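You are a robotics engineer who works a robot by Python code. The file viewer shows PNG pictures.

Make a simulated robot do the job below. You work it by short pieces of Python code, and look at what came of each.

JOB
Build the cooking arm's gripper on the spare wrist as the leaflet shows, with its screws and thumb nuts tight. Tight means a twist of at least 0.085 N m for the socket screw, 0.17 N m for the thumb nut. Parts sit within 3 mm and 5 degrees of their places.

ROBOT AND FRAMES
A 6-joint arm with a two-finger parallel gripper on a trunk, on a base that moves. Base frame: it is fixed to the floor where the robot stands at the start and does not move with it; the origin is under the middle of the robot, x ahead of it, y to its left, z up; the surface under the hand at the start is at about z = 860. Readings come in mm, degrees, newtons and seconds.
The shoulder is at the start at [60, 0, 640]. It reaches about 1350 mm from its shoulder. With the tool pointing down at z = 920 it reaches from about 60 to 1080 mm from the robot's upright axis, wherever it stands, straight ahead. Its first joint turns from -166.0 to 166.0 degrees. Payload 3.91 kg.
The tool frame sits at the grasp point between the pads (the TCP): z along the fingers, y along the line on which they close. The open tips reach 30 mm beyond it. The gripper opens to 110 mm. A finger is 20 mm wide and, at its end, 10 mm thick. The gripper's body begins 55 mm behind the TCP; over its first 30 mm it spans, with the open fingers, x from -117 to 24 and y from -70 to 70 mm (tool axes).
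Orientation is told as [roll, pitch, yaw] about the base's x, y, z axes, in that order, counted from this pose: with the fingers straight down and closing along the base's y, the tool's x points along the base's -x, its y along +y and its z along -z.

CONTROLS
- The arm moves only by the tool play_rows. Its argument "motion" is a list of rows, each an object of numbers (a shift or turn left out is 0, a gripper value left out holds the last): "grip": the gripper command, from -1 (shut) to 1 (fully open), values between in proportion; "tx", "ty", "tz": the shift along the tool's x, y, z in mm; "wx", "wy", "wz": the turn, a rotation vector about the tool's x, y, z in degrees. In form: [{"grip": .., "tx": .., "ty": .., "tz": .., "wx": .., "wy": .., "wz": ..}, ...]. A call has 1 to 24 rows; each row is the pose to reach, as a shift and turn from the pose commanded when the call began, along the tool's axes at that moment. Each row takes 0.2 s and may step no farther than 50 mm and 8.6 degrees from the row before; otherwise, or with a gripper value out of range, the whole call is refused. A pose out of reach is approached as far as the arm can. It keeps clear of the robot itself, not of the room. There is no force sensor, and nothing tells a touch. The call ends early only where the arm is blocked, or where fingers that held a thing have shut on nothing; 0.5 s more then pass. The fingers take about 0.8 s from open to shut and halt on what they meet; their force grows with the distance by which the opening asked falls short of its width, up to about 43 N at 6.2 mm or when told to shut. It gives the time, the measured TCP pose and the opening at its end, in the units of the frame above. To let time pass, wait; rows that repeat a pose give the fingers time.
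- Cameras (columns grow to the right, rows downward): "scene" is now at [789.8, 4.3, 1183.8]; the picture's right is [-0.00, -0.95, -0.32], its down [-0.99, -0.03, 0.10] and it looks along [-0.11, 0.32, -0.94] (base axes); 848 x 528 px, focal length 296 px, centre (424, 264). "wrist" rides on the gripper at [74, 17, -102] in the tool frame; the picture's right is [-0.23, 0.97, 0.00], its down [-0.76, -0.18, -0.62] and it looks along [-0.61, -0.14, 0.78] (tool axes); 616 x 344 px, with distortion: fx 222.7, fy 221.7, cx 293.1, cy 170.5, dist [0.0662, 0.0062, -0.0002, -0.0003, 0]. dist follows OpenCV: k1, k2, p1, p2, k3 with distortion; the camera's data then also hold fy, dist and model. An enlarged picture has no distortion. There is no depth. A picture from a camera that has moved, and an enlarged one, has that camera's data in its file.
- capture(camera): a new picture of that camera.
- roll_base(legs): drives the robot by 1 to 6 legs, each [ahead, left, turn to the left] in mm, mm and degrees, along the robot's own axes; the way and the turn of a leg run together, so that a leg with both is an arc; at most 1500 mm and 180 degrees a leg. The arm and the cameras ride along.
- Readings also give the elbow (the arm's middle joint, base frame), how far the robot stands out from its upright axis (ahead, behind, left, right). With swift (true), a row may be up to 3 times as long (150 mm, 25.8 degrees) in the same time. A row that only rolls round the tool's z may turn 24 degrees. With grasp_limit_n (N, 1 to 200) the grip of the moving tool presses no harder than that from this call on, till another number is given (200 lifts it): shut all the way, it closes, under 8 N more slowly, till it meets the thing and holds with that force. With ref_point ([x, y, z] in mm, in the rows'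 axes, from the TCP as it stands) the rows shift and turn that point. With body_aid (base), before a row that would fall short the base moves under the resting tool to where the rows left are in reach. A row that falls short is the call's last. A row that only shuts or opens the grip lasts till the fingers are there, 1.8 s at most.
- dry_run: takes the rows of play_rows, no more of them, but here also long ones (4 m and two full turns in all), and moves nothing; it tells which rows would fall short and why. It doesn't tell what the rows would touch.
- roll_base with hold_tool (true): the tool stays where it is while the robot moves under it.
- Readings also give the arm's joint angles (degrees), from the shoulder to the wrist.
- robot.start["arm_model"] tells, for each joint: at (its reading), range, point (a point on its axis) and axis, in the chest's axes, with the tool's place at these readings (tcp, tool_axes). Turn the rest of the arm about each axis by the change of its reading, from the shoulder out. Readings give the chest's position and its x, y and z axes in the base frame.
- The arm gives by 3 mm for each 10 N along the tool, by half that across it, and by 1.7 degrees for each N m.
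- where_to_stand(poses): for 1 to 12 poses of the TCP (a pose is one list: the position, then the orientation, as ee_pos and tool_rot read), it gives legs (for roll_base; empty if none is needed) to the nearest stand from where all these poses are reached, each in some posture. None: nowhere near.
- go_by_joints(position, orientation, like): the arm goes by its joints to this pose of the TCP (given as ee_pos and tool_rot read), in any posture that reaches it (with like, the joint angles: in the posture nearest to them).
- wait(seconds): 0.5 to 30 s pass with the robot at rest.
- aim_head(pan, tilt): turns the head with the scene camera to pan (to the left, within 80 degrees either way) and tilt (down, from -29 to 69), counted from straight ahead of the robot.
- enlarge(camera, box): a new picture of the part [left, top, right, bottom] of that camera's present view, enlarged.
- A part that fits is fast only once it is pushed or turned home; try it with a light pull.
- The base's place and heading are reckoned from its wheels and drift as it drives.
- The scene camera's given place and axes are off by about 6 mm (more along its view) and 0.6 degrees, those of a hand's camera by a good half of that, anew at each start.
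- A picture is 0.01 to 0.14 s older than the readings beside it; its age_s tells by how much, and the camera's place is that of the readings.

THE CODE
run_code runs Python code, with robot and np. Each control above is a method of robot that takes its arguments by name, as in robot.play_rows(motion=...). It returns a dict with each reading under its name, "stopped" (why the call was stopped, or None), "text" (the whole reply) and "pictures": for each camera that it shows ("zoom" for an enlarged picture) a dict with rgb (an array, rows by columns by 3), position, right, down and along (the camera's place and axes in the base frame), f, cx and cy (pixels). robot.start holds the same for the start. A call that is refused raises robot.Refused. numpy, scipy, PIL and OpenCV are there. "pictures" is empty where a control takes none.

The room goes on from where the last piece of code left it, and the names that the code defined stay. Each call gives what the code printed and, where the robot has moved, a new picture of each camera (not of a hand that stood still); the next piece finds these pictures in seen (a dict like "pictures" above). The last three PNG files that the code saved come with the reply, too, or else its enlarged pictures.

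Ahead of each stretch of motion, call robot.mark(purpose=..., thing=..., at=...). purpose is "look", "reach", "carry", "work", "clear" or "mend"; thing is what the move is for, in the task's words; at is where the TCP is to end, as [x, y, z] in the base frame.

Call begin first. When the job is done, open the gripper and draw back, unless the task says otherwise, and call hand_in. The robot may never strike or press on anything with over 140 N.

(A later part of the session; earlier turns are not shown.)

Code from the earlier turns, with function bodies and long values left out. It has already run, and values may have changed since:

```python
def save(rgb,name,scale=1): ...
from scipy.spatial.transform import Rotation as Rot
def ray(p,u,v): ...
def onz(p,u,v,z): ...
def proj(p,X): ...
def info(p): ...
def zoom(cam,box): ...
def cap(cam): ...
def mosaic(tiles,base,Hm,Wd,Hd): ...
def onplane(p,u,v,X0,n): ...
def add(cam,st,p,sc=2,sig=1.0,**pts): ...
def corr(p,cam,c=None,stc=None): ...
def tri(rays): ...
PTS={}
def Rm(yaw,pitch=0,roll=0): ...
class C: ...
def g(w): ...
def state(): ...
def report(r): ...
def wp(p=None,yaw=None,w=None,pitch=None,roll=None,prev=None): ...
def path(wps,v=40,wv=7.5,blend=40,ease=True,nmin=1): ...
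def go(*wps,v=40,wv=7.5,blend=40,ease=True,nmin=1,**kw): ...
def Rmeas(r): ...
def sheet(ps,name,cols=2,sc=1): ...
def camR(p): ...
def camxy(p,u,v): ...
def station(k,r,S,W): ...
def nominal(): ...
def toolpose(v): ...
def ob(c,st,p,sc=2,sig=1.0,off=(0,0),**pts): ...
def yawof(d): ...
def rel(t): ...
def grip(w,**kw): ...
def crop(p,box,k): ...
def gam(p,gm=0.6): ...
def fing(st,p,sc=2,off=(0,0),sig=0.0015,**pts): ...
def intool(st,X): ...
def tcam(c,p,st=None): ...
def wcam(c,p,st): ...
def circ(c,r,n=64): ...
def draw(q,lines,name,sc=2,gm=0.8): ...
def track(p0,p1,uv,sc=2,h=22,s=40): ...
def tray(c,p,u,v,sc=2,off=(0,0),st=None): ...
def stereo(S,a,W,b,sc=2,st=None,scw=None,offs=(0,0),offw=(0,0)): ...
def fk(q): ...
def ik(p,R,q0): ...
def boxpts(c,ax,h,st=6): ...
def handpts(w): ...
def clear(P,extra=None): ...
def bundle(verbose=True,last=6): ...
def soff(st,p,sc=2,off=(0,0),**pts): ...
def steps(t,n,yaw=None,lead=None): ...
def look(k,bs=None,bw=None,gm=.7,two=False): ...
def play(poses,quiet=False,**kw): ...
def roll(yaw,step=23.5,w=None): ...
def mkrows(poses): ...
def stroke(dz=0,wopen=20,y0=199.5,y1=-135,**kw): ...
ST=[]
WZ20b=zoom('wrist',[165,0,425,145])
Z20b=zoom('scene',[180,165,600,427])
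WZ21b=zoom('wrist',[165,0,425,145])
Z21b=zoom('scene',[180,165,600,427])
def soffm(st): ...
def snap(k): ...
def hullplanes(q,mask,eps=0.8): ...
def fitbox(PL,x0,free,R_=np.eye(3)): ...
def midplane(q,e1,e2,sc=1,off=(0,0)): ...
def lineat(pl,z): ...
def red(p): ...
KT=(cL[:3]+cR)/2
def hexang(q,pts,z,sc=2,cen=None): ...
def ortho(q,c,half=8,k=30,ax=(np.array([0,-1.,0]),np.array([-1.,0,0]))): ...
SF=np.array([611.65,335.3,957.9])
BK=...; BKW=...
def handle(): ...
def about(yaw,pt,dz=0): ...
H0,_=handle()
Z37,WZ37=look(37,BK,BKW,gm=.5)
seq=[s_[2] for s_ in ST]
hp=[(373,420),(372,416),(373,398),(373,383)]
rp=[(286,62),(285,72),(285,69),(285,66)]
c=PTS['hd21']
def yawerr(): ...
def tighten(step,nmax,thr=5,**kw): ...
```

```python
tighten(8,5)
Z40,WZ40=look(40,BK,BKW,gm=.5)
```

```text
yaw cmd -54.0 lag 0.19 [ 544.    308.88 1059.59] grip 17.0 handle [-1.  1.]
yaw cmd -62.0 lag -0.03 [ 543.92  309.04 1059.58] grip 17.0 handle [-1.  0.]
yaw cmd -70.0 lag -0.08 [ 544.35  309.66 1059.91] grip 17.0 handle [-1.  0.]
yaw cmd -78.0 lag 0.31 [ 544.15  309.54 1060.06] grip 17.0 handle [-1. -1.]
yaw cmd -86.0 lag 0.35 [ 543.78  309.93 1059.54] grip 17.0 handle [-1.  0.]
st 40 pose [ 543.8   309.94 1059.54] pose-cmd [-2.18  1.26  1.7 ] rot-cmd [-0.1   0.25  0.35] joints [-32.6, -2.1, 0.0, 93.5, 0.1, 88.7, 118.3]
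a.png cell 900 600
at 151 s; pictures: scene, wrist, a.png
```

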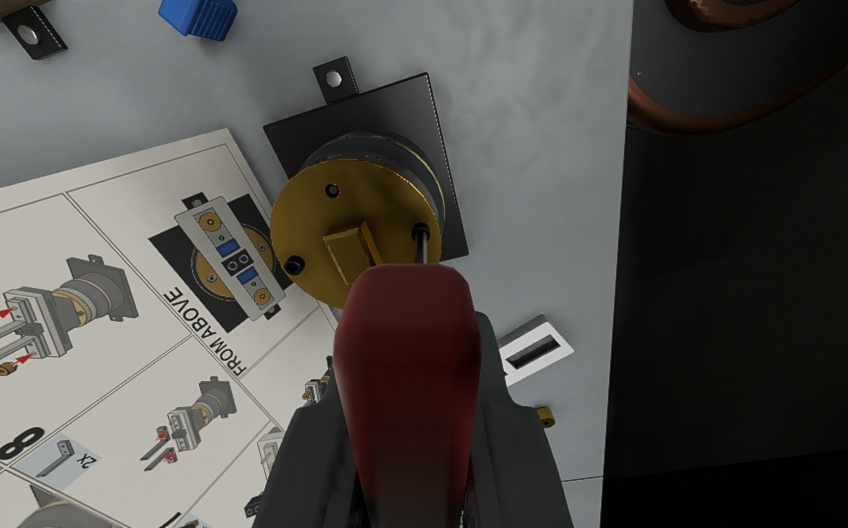

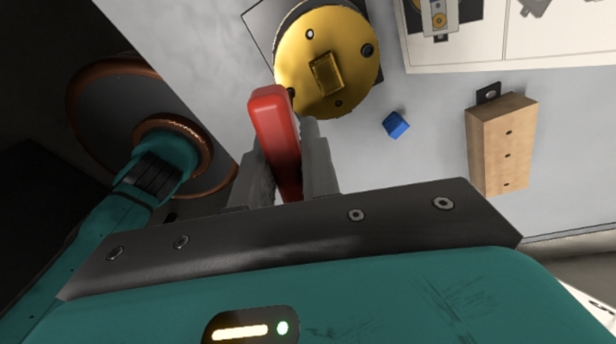

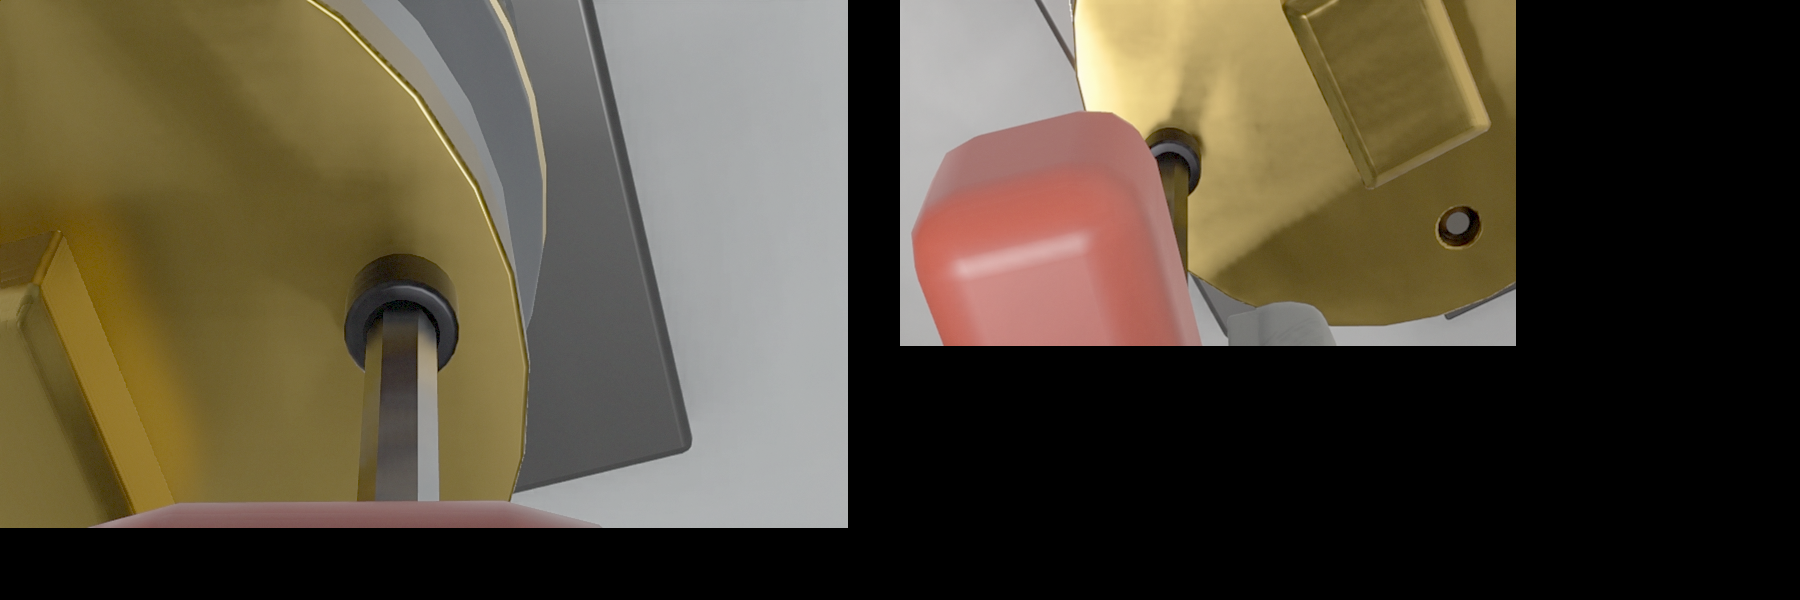

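```python
tighten(12,4)
Z41,WZ41=look(41,BK,BKW,gm=.5)
```

```text
yaw cmd -98.0 lag 0.44 [ 543.51  309.8  1059.73] grip 17.0 handle [-1.  1.]
yaw cmd -110.0 lag 0.58 [ 544.    310.12 1059.02] grip 17.0 handle [-7.  3.]
st 41 pose [ 544.01  310.12 1059.03] pose-cmd [-1.48  1.07  1.19] rot-cmd [-0.11  0.    0.58] joints [-32.7, -2.2, 0.0, 93.6, -0.1, 88.5, 142.1]
a.png cell 900 600
at 152 s; pictures: scene, wrist, a.png
```

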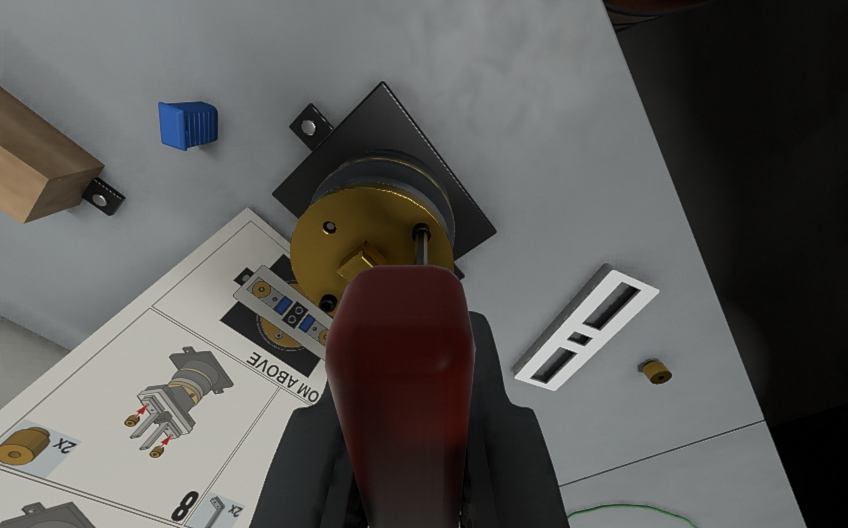

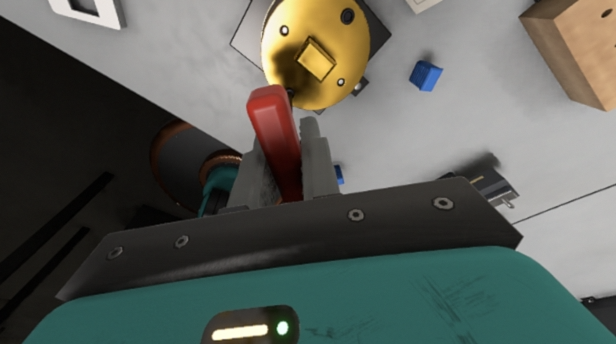

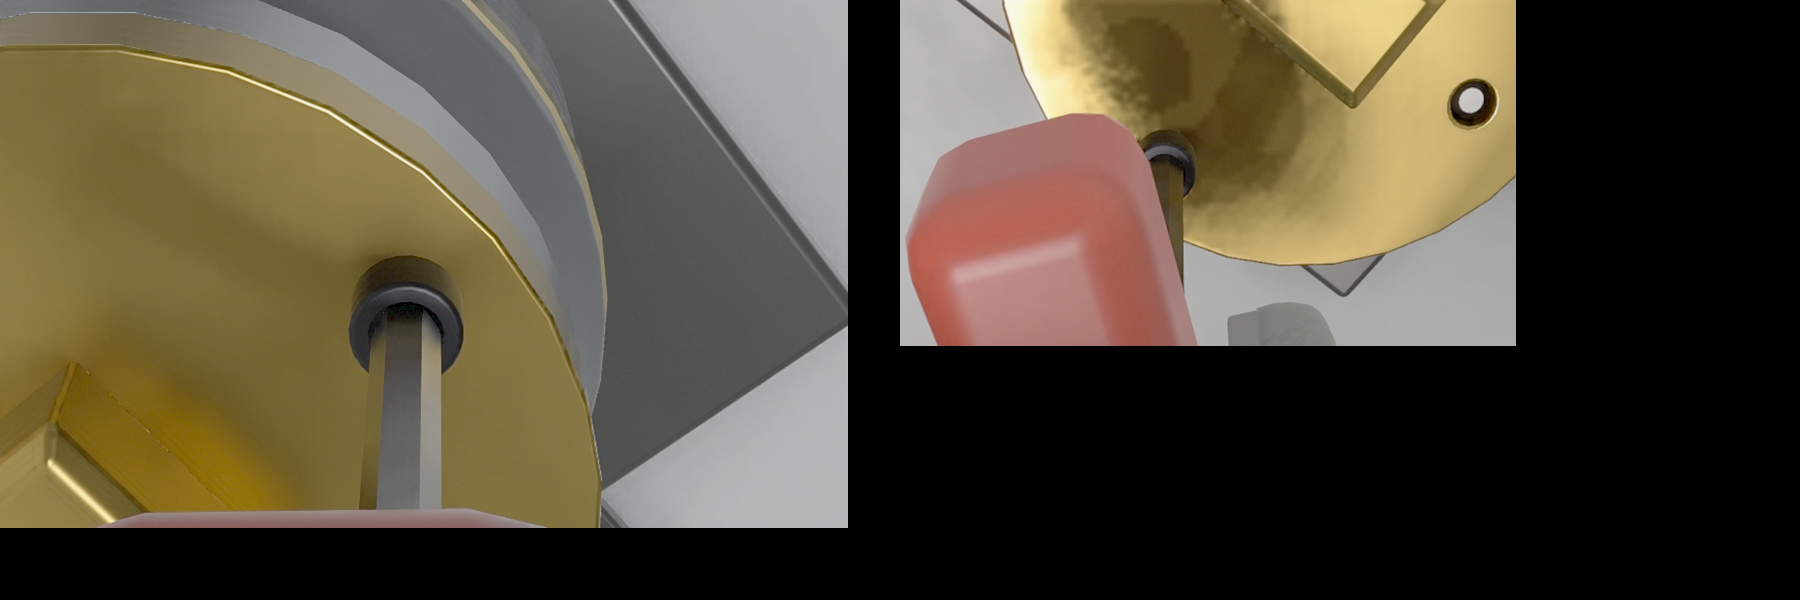

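```python
tighten(5,1)
Z42,WZ42=look(42,BK,BKW,gm=.5)
```

```text
yaw cmd -115.0 lag 0.65 [ 543.69  309.71 1059.17] grip 17.0 handle [-7.  2.]
st 42 pose [ 543.71  309.72 1059.18] pose-cmd [-1.7   0.56  1.33] rot-cmd [-0.01  0.06  0.65] joints [-32.7, -2.3, 0.0, 93.7, 0.1, 88.5, 147.0]
a.png cell 900 600
at 153 s; pictures: scene, wrist, a.png
```

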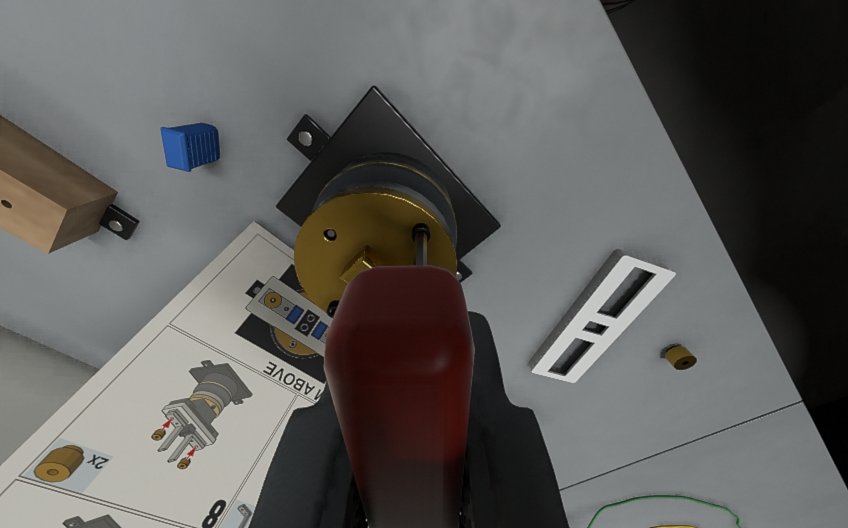

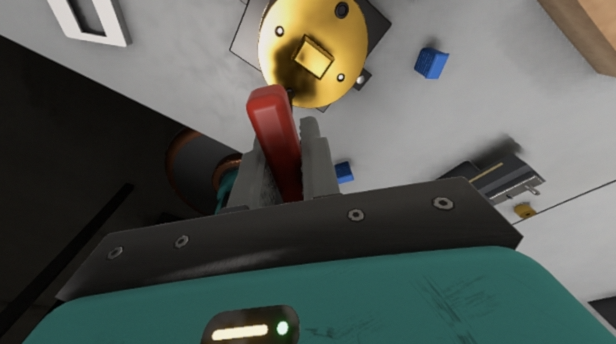

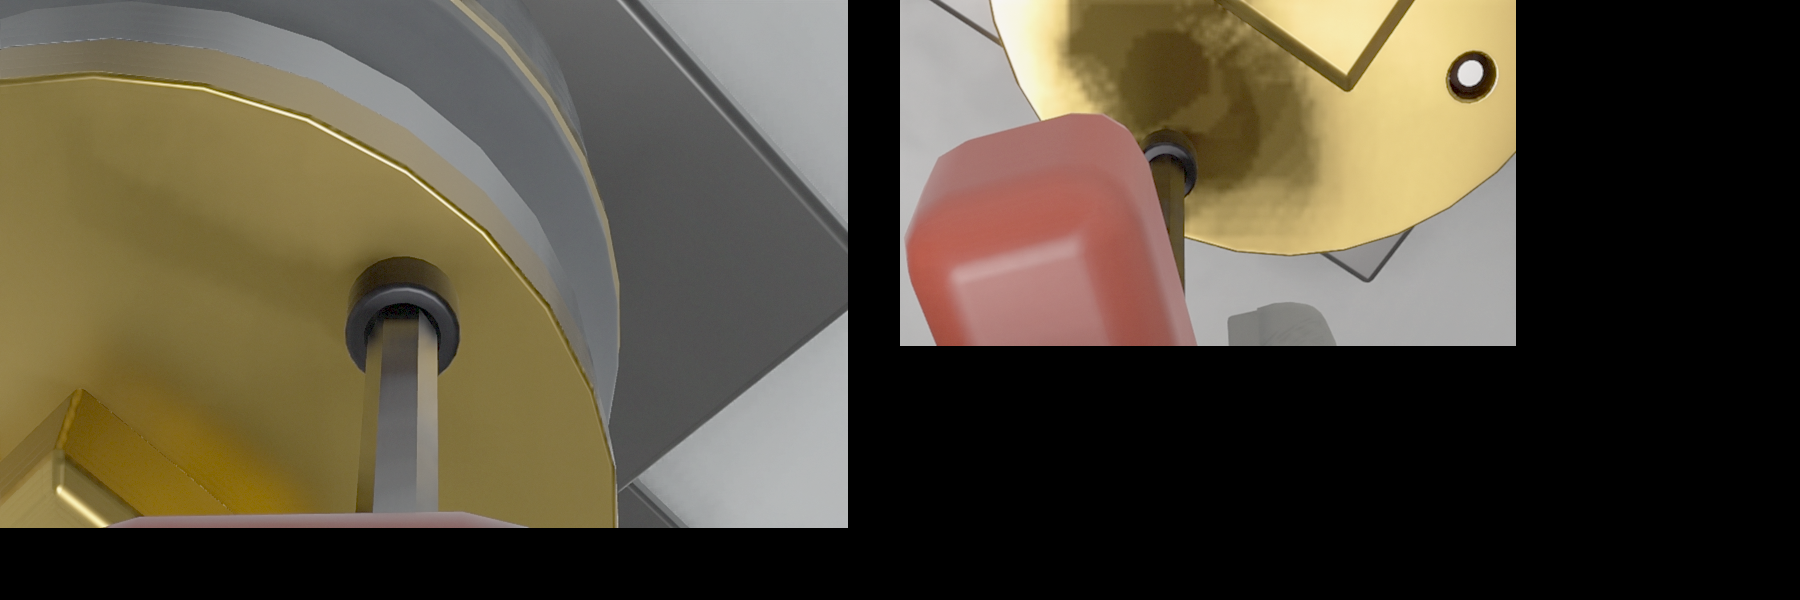

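```python
tighten(8,1)
Z43,WZ43=look(43,BK,BKW,gm=.5)
```

```text
yaw cmd -123.0 lag 0.72 [ 544.08  309.94 1059.68] grip 17.1 handle [-10.   1.]
st 43 pose [ 544.1   309.95 1059.68] pose-cmd [-1.2   0.61  1.84] rot-cmd [-0.    0.36  0.72] joints [-32.6, -2.1, 0.0, 93.6, 0.2, 88.7, 154.9]
a.png cell 900 600
at 154 s; pictures: scene, wrist, a.png
```

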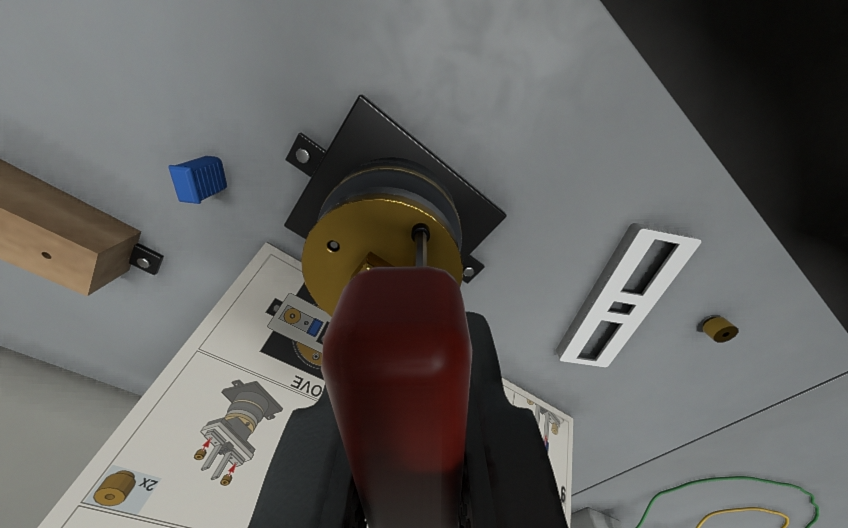

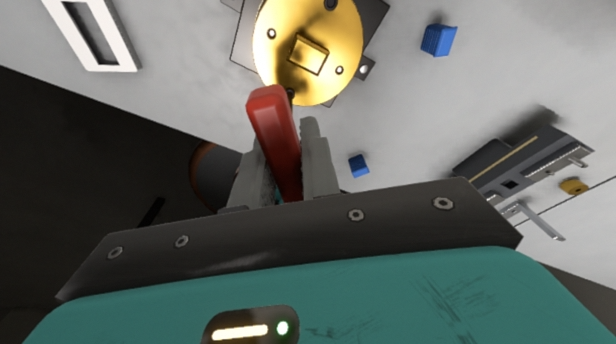

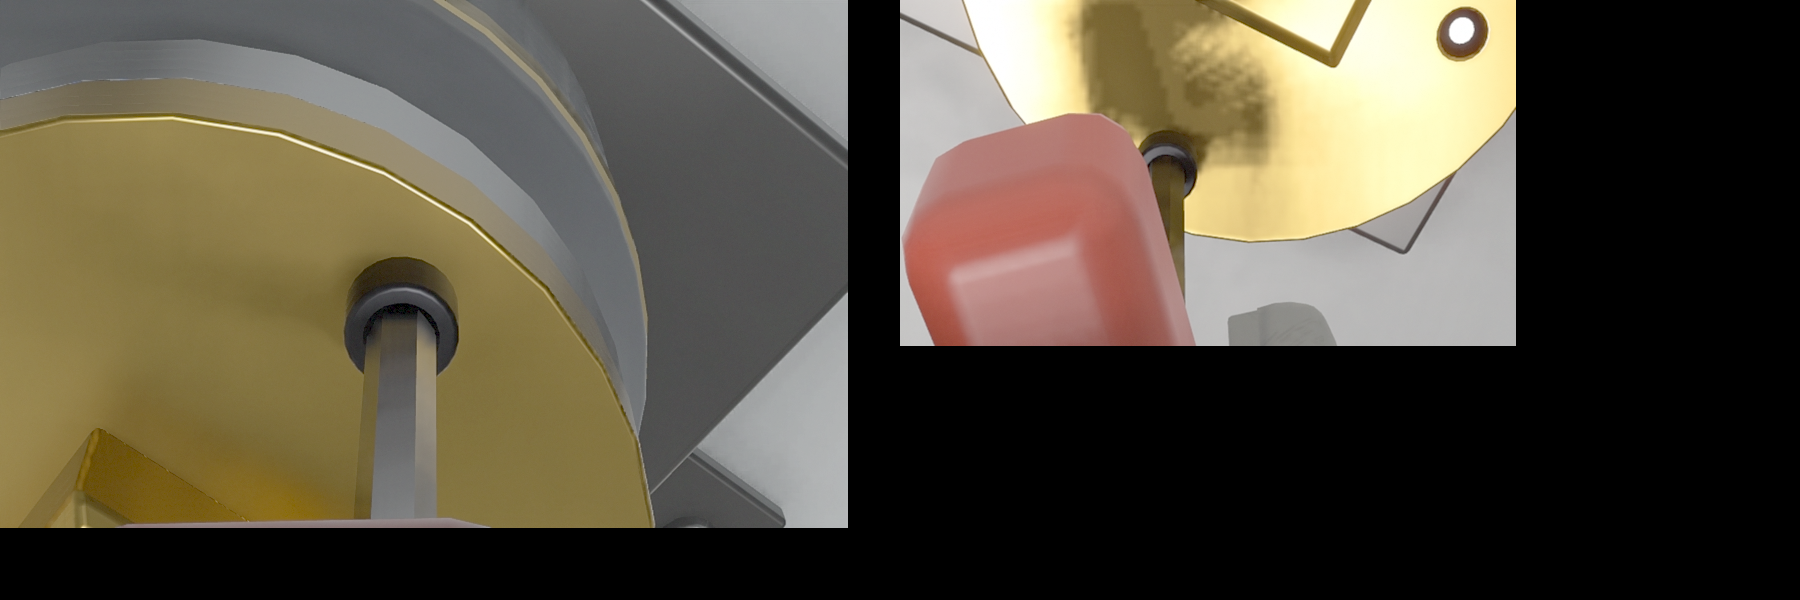

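```python
robot.mark(purpose='carry',thing='hex key',at=[611.6,335.3,1060])
play([wp(p=rel([0,0,-z]),yaw=-121) for z in (1.5,5,11,18)],quiet=True,grasp_limit_n=30)
KT2=np.array([1.2,0.0,104.8])
tg=SF+[0,0,3]-Rm(134.8)@KT2-np.array([-1.0,1.4,0])
P=path([dict(p=[tg[0],tg[1],C.p[2]+4],yaw=128),dict(p=tg,yaw=134.8)],blend=10,v=14,wv=22)
if clear(P,extra=[[0,0,105],[0,0,80],[42,0,0],[-42,0,0]])>15:
    print(P[:,:4]); play(P,swift=True)
    Z44,WZ44=look(44,BK,BKW,two=True,gm=.5)
```

```text
rows 14 clearance {'leaflet': (91, 13)}
[[ 547.62  310.22 1075.98 -112.31]
 [ 552.26  311.99 1076.26  -94.94]
 [ 558.06  314.21 1076.61  -73.23]
 [ 563.86  316.43 1076.96  -51.52]
 [ 569.66  318.64 1077.31  -29.8 ]
 [ 575.46  320.86 1077.66   -8.09]
 [ 581.26  323.08 1078.     13.62]
 [ 587.06  325.29 1078.35   35.34]
 [ 592.85  327.51 1078.7    57.05]
 [ 598.65  329.73 1079.05   78.76]
 [ 604.44  331.94 1079.3   100.47]
 [ 609.97  334.05 1077.53  122.19]
 [ 611.8   334.75 1070.31  132.59]
 [ 611.8   334.75 1065.7   134.8 ]]
t 158.3 cmd [ 611.8   334.75 1065.7 ] [  0.    0.  134.8] | meas [608.4, 336.3, 1066.3] [0.1, 0.0, 134.5] d [-3.4   1.55  0.6 ] grip 17.0 j7 -102.9 stopped None
st 44 pose [ 608.92  336.75 1065.37] pose-cmd [-2.88  1.99 -0.33] rot-cmd [-0.08  0.09 -0.32] joints [-31.5, 4.6, 0.0, 85.5, -0.1, 89.9, -102.9]
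at 158 s; pictures: scene, wrist, a.png, b.png
```

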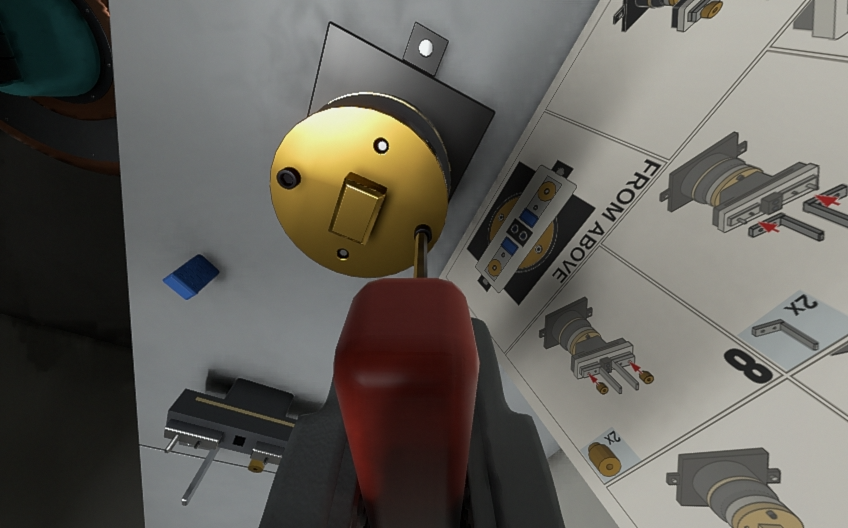

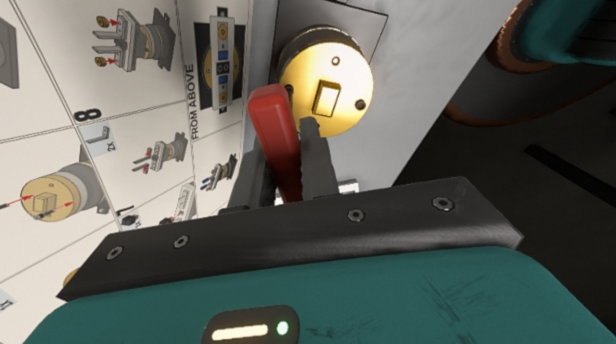

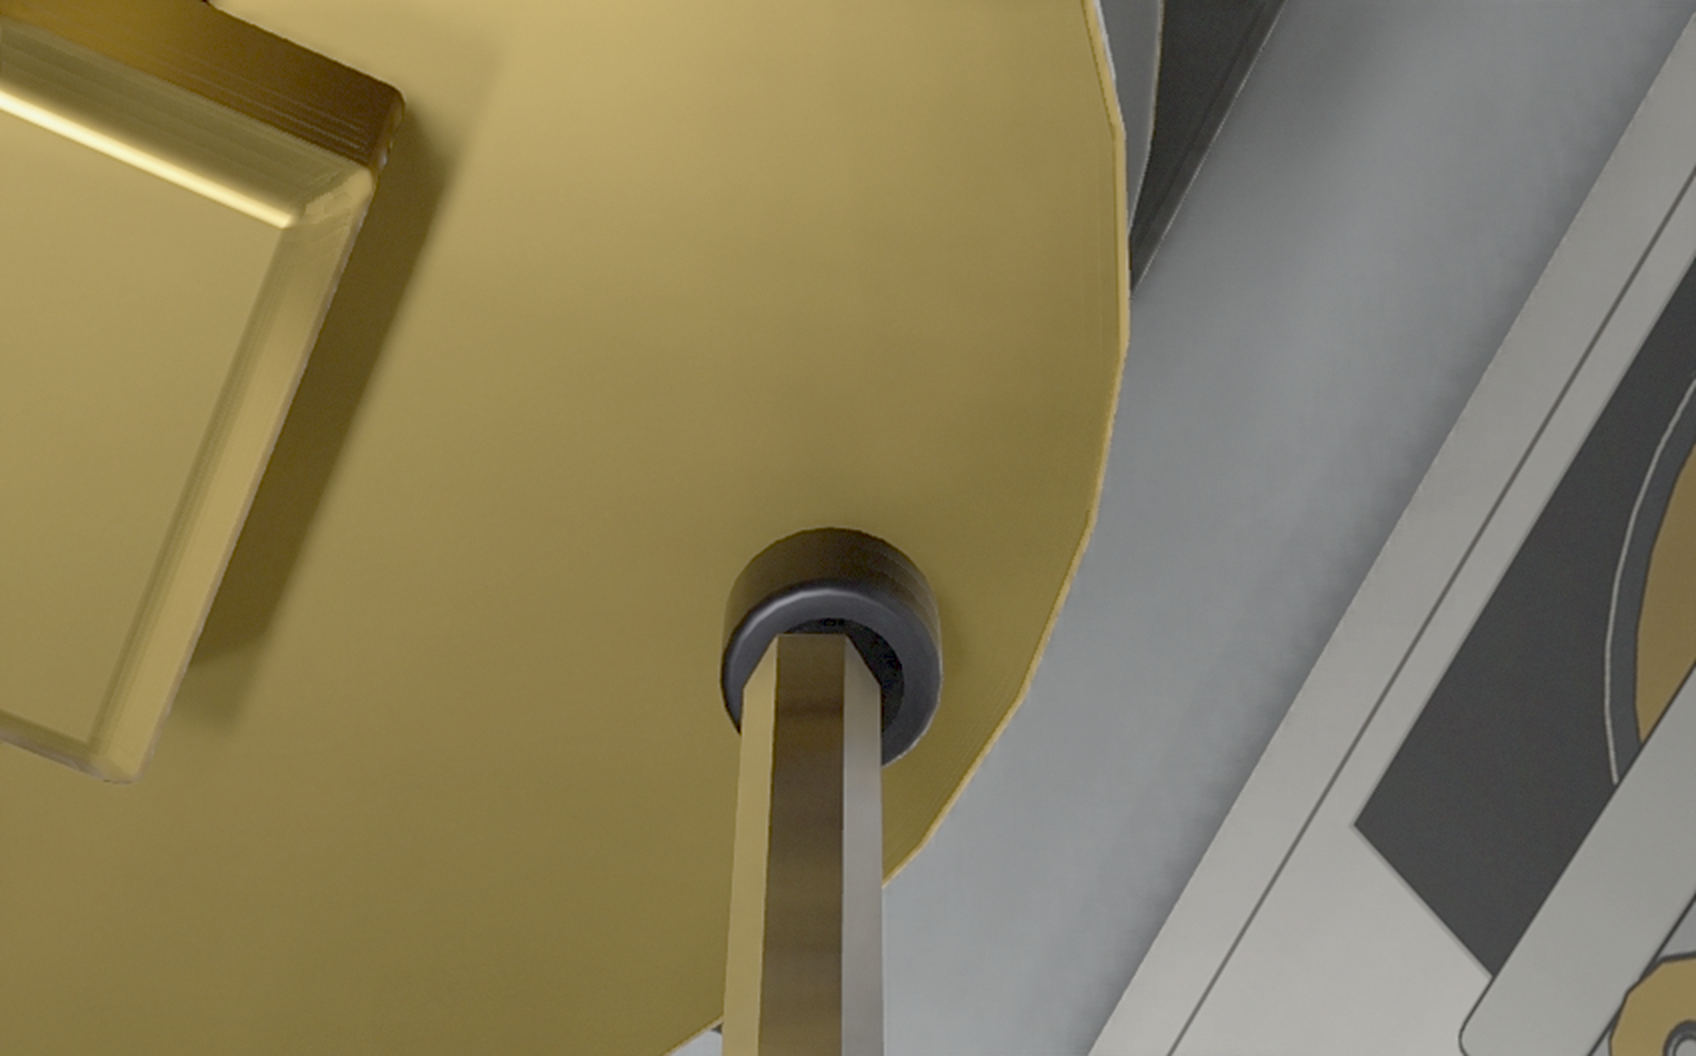

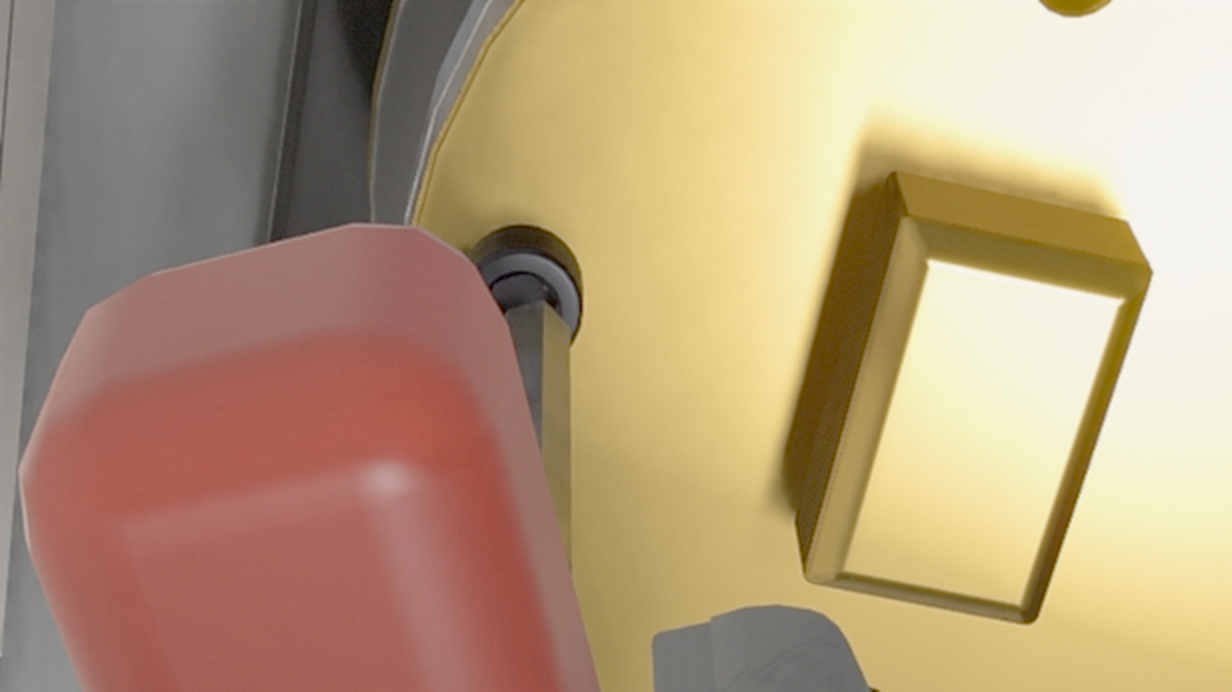

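```python
so=stereo(Z44,(832,682),WZ44,(525,308),st=44); cL=stereo(Z44,(744,687),WZ44,(571,330),st=44); KT=cL[:3]-[0,2.9,0]; d=so[:3]-KT; print(so,cL,d)
Z44n=zoom('scene',[220,135,361,223])
play([wp(p=rel([d[0]*.5*f,d[1]*.5*f,(d[2]-1.6)*f]),yaw=134.8+.3*f) for f in (.5,1)])
Z45,WZ45=look(45,BK,BKW,gm=.5)
```

```text
[  2.51  -0.93 107.71   0.61] [  1.14   2.66 104.34   0.22] [ 1.37 -0.69  3.37]
t 159.1 cmd [ 612.53  334.51 1063.93] [  0.    0.  135.1] | meas [612.3, 335.3, 1064.5] [0.3, -0.1, 135.0] d [-0.23  0.79  0.57] grip 17.0 j7 -103.6 stopped None
st 45 pose [ 611.11  335.2  1064.24] pose-cmd [-1.42  0.69  0.31] rot-cmd [-0.15  0.18 -0.13] joints [-31.4, 4.6, 0.0, 85.5, -0.1, 89.9, -103.6]
a.png cell 900 600
at 159 s; pictures: scene, wrist, a.png
```

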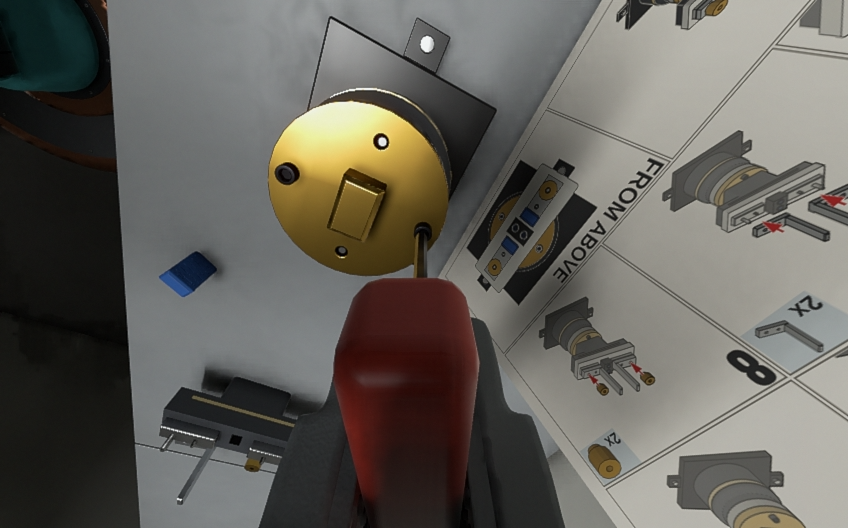

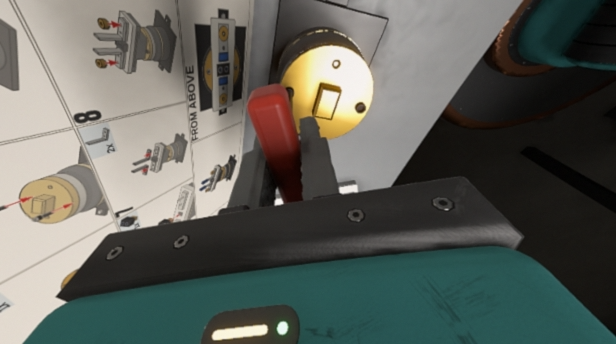

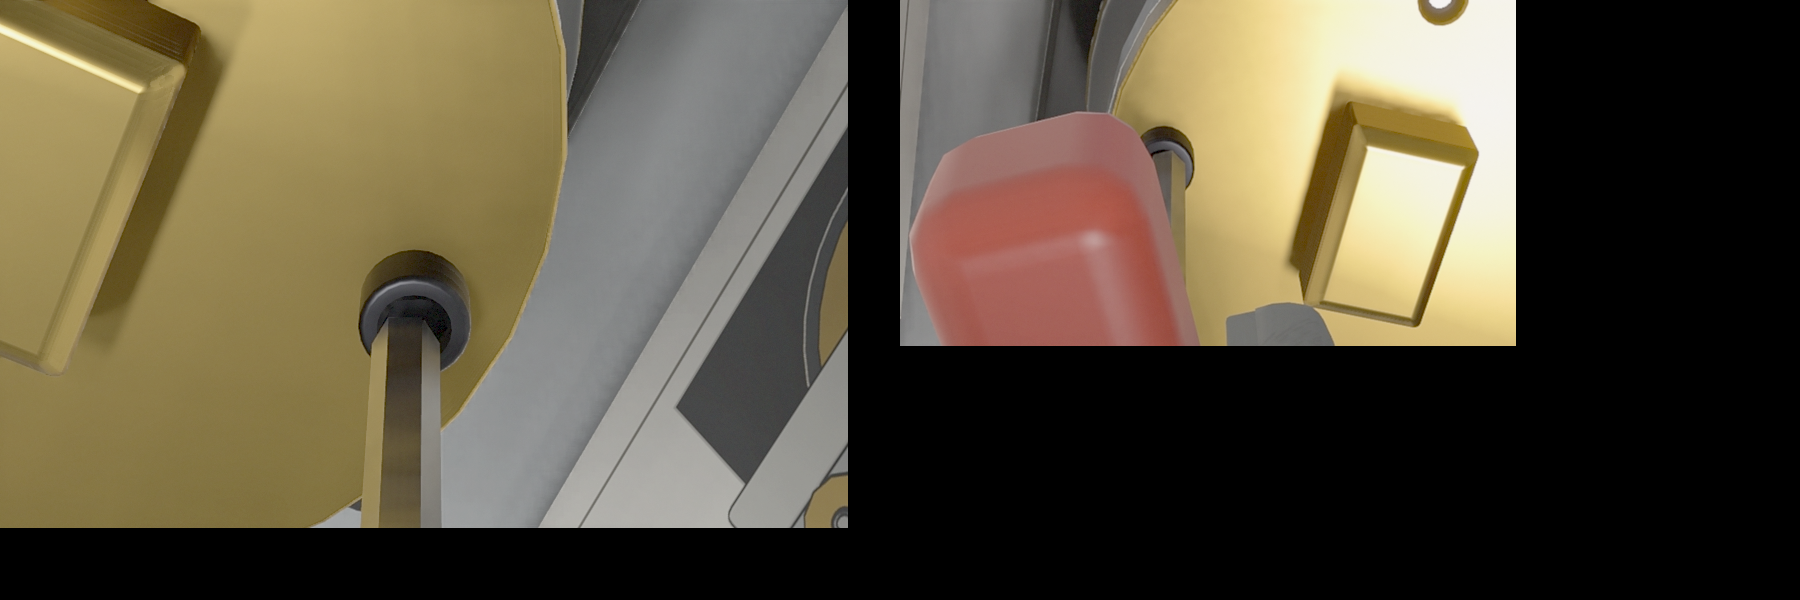

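```python
print(stereo(Z45,(414.5,328),WZ45,(1165.5,167),sc=1,st=45,offw=(900,0))[:3]-KT)
robot.mark(purpose='work',thing='socket screw',at=[611.3,335.8,1059])
play([wp(p=rel([-0.15,-0.35,z])) for z in (0.3,1.6,3.2,4.8,6.4)])
Z46,WZ46=look(46,BK,BKW,gm=.5)
```

```text
[-0.37 -0.6   2.34]
t 160.2 cmd [ 612.67  334.86 1057.53] [  0.    0.  135.1] | meas [610.7, 335.6, 1059.8] [-0.1, 0.1, 135.1] d [-1.97  0.74  2.27] grip 17.0 j7 -103.5 stopped None
st 46 pose [ 610.12  335.78 1059.99] pose-cmd [-2.56  0.91  2.46] rot-cmd [-0.   -0.14 -0.09] joints [-31.5, 4.5, 0.0, 86.2, -0.1, 89.1, -103.5]
a.png cell 900 600
at 160 s; pictures: scene, wrist, a.png
```

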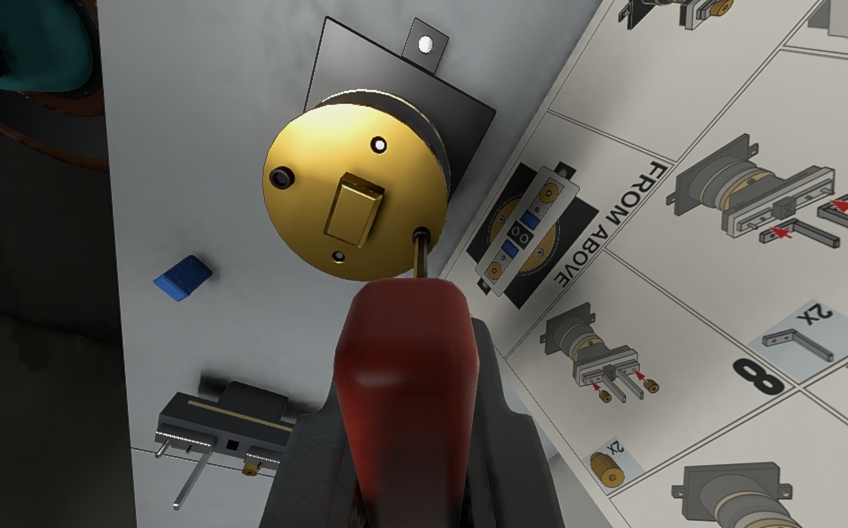

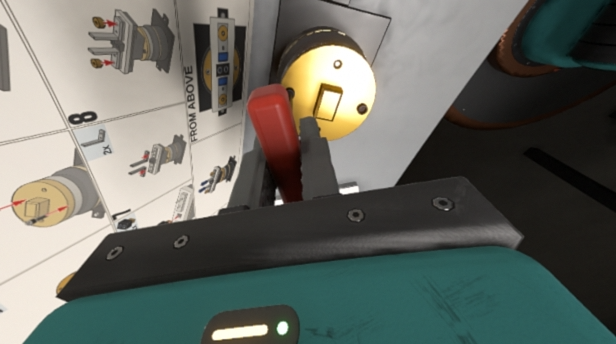

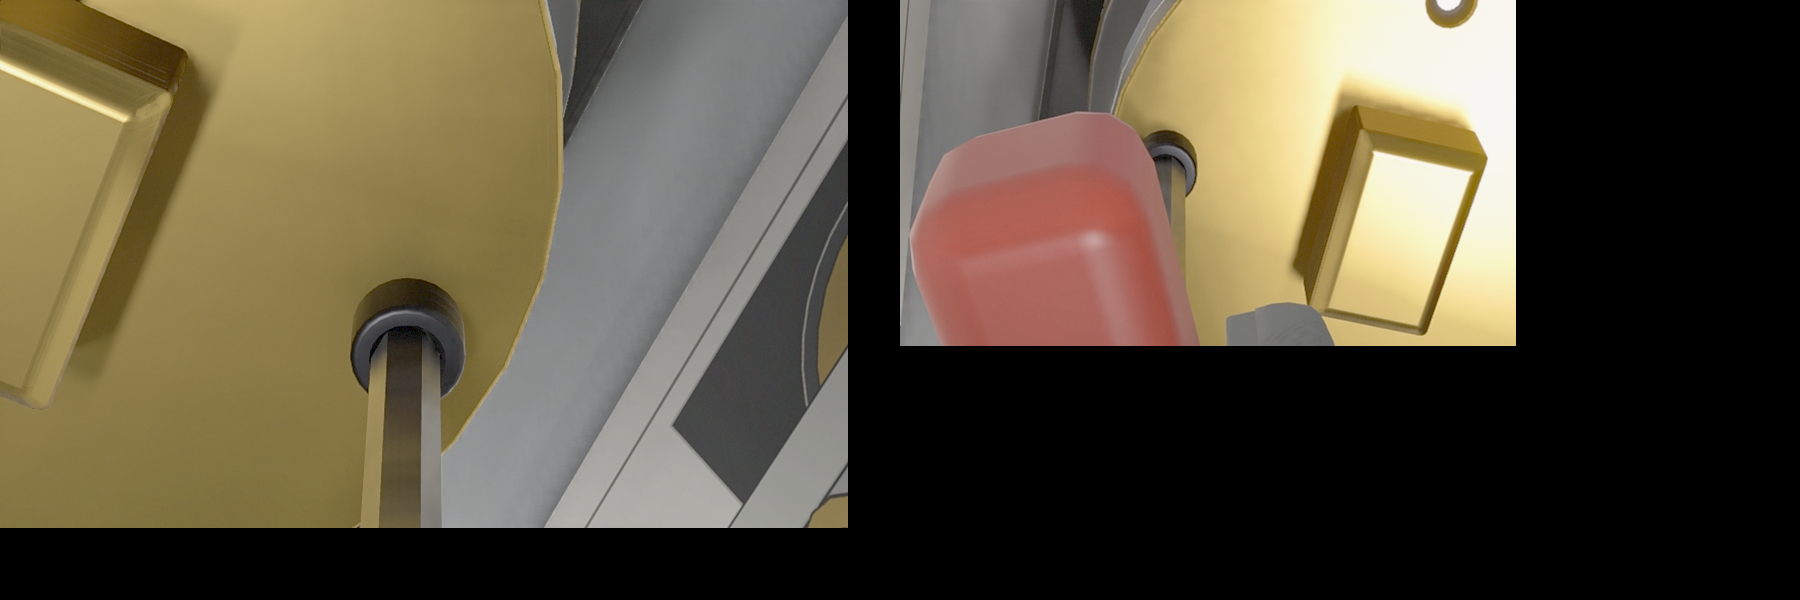

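```python
H0,_=handle(); print(H0)
tighten(60,2,thr=4,grasp_limit_n=12)
if yawerr()[0]<0.55: tighten(16,4,thr=5)
Z47,WZ47=look(47,BK,BKW,gm=.5)
```

```text
[ 11.   113.   151.68]
yaw cmd 75.1 lag -0.00 [ 610.91  336.94 1059.75] grip 17.4 handle [2. 0.]
yaw cmd 15.1 lag 0.40 [ 612.64  335.42 1059.06] grip 17.4 handle [3. 0.]
yaw cmd -0.9 lag 0.24 [ 612.88  335.46 1059.2 ] grip 17.4 handle [0. 0.]
yaw cmd -16.9 lag 0.48 [ 613.    334.91 1059.66] grip 17.3 handle [-5.  0.]
st 47 pose [ 613.01  334.92 1059.67] pose-cmd [-1.8   0.79  2.14] rot-cmd [0.15 0.13 0.48] joints [-31.2, 4.7, 0.0, 86.0, 0.1, 89.2, 47.6]
a.png cell 900 600
at 166 s; pictures: scene, wrist, a.png
```

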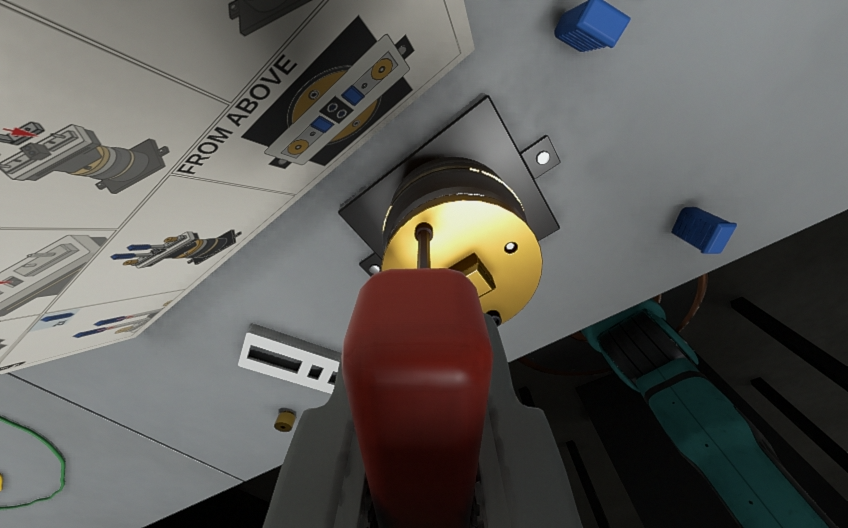

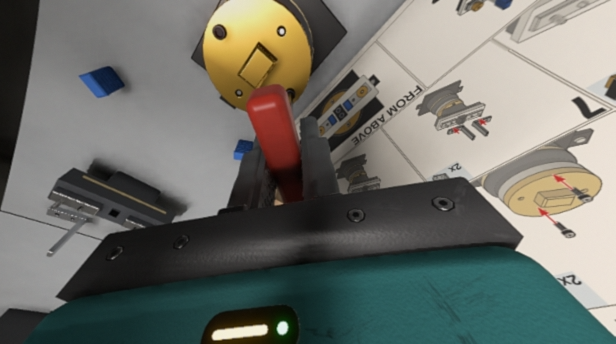

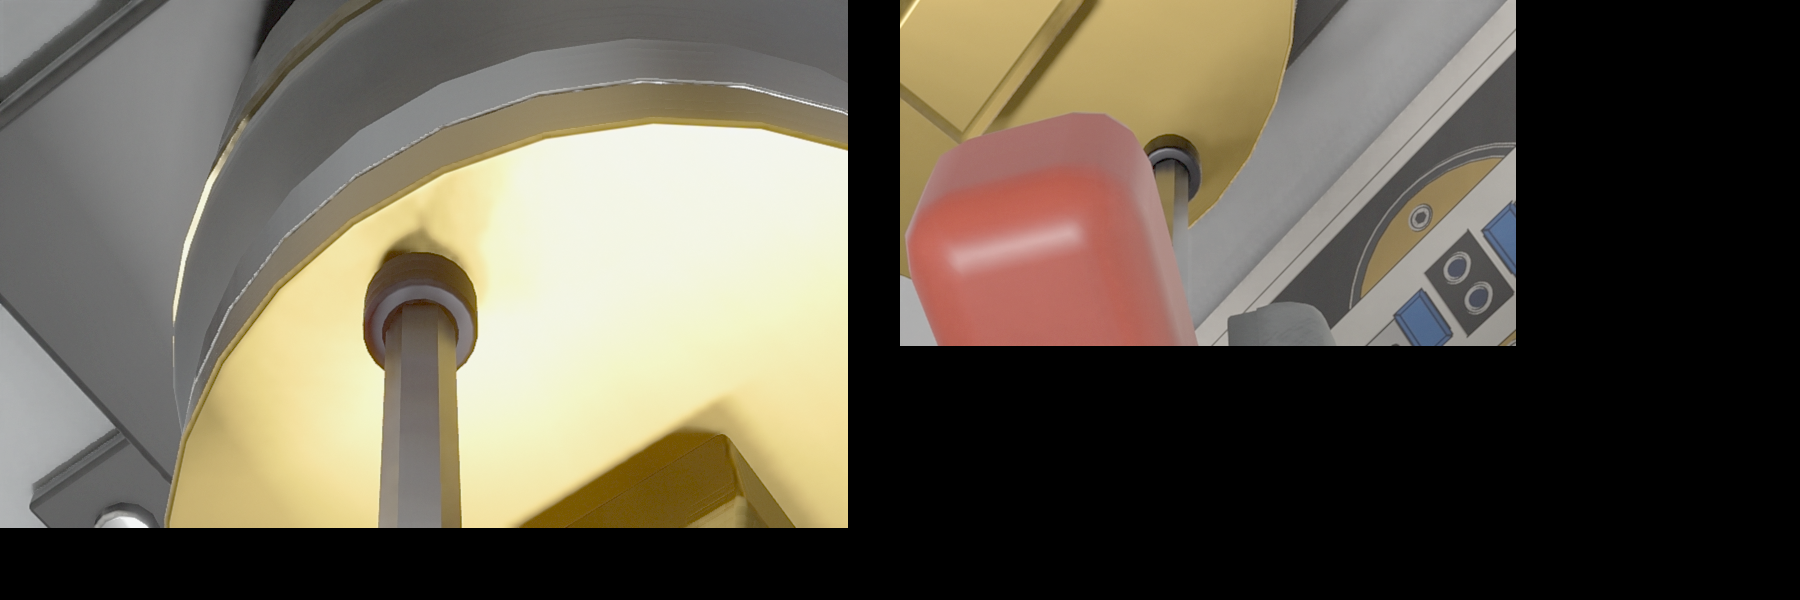

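```python
def tighten(step,nmax,thr=5,lagmax=0.6,**kw):
    for i in range(nmax):
        n=int(np.ceil(step/8)); r=play([about(C.e[0]-step*(j+1)/n,KT) for j in range(n)],quiet=True,**kw)
        h,p=handle(); e,pp=yawerr(); print('yaw cmd %.1f lag %.2f'%(C.e[0],e),pp,'grip',r['grip_width'],'handle',(h-H0)[:2])
        if abs(h[0]-H0[0])>=thr or e>lagmax: break
tighten(12,3,thr=10)
Z48,WZ48=look(48,BK,BKW,gm=.5)
```

```text
yaw cmd -28.9 lag 0.89 [ 612.31  335.39 1059.21] grip 17.4 handle [-11.   0.]
st 48 pose [ 612.33  335.4  1059.23] pose-cmd [-2.43  1.51  1.7 ] rot-cmd [0.07 0.15 0.89] joints [-31.2, 4.8, 0.0, 85.9, 0.1, 89.3, 59.2]
a.png cell 900 600
at 167 s; pictures: scene, wrist, a.png
```

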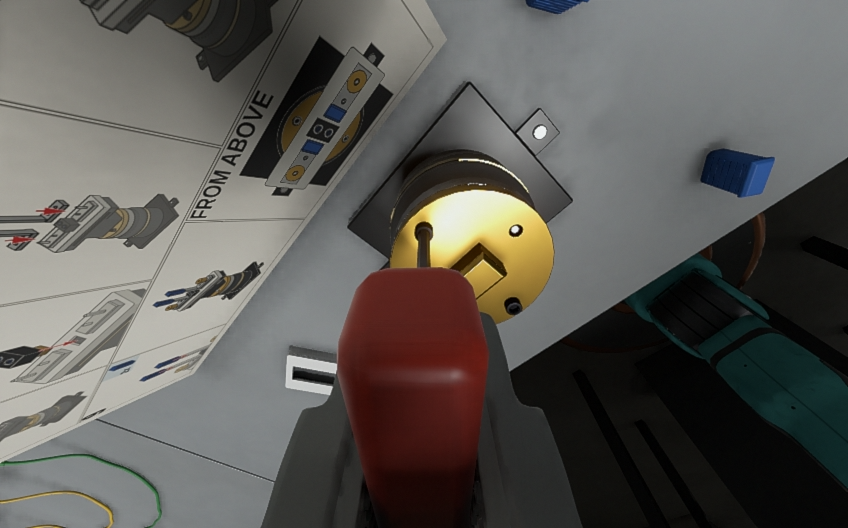

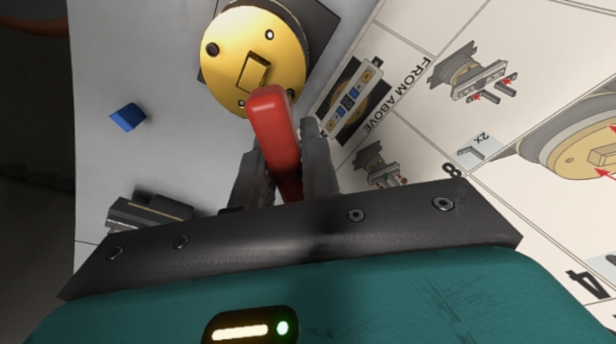

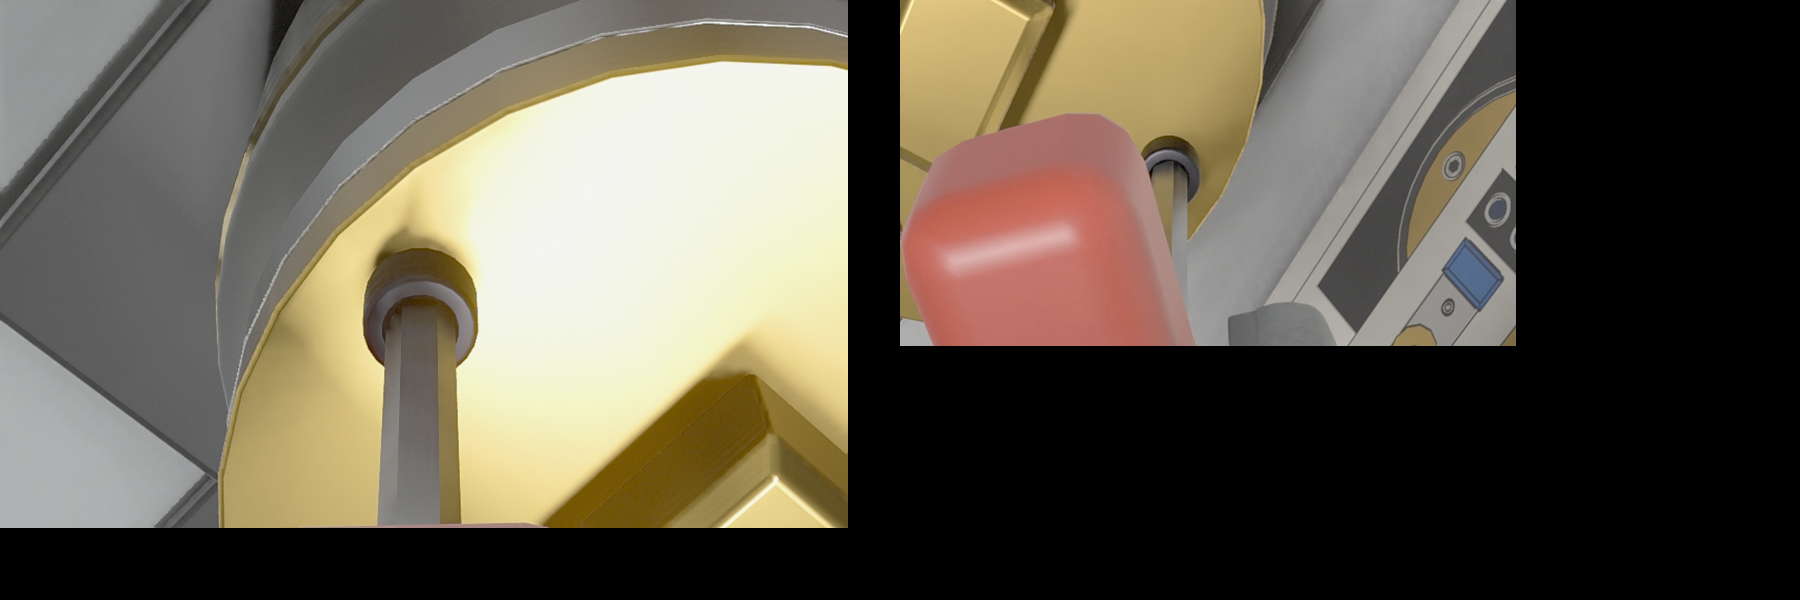

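```python
robot.mark(purpose='carry',thing='hex key',at=[836.4,102,973])
P0=[wp(p=rel([0,0,-z]),yaw=-26) for z in (1.5,5,12)]
def plan(P0,*a,**k):
    st0=state(); q=P0[-1]; C.p,C.e,C.w=q[:3].copy(),q[3:6].copy(),q[6]
    try: P=path(*a,**k)
    finally: C.p,C.e,C.w=st0[:3],st0[3:6],st0[6]
    return np.vstack([P0,P])
tg=np.array([836.5,102.0,900.3+5])-Rm(19.5)@np.array([0.3,0,104.5])-np.array([-2.5,0.8,0.7])
P=plan(P0,[dict(p=[625,322,1095],yaw=-20),dict(p=[700,160,1085],yaw=5),dict(p=tg+[0,0,45],yaw=19.5),dict(p=tg)],blend=45,v=38)
if clear(P,extra=[[0,0,105],[0,0,80],[42,0,0],[-42,0,0]])>15:
    play(P,grasp_limit_n=30)
    Z49,WZ49=look(49,BK,BKW,two=True)
```

```text
rows 16 clearance {'leaflet': (85, 0), 'wall': (70, 15)}
t 170.6 cmd [ 839.28  101.3  1009.1 ] [ 0.   0.  19.5] | meas [836.5, 101.8, 1011.2] [-0.1, 0.0, 19.3] d [-2.78  0.5   2.1 ] grip 16.9 j7 -11.9 stopped None
st 49 pose [ 836.79  101.65 1010.99] pose-cmd [-2.5   0.35  1.89] rot-cmd [-0.06 -0.03 -0.17] joints [-7.5, 18.2, 0.0, 73.3, -0.1, 88.2, -11.9]
at 171 s; pictures: scene, wrist, a.png, b.png
```

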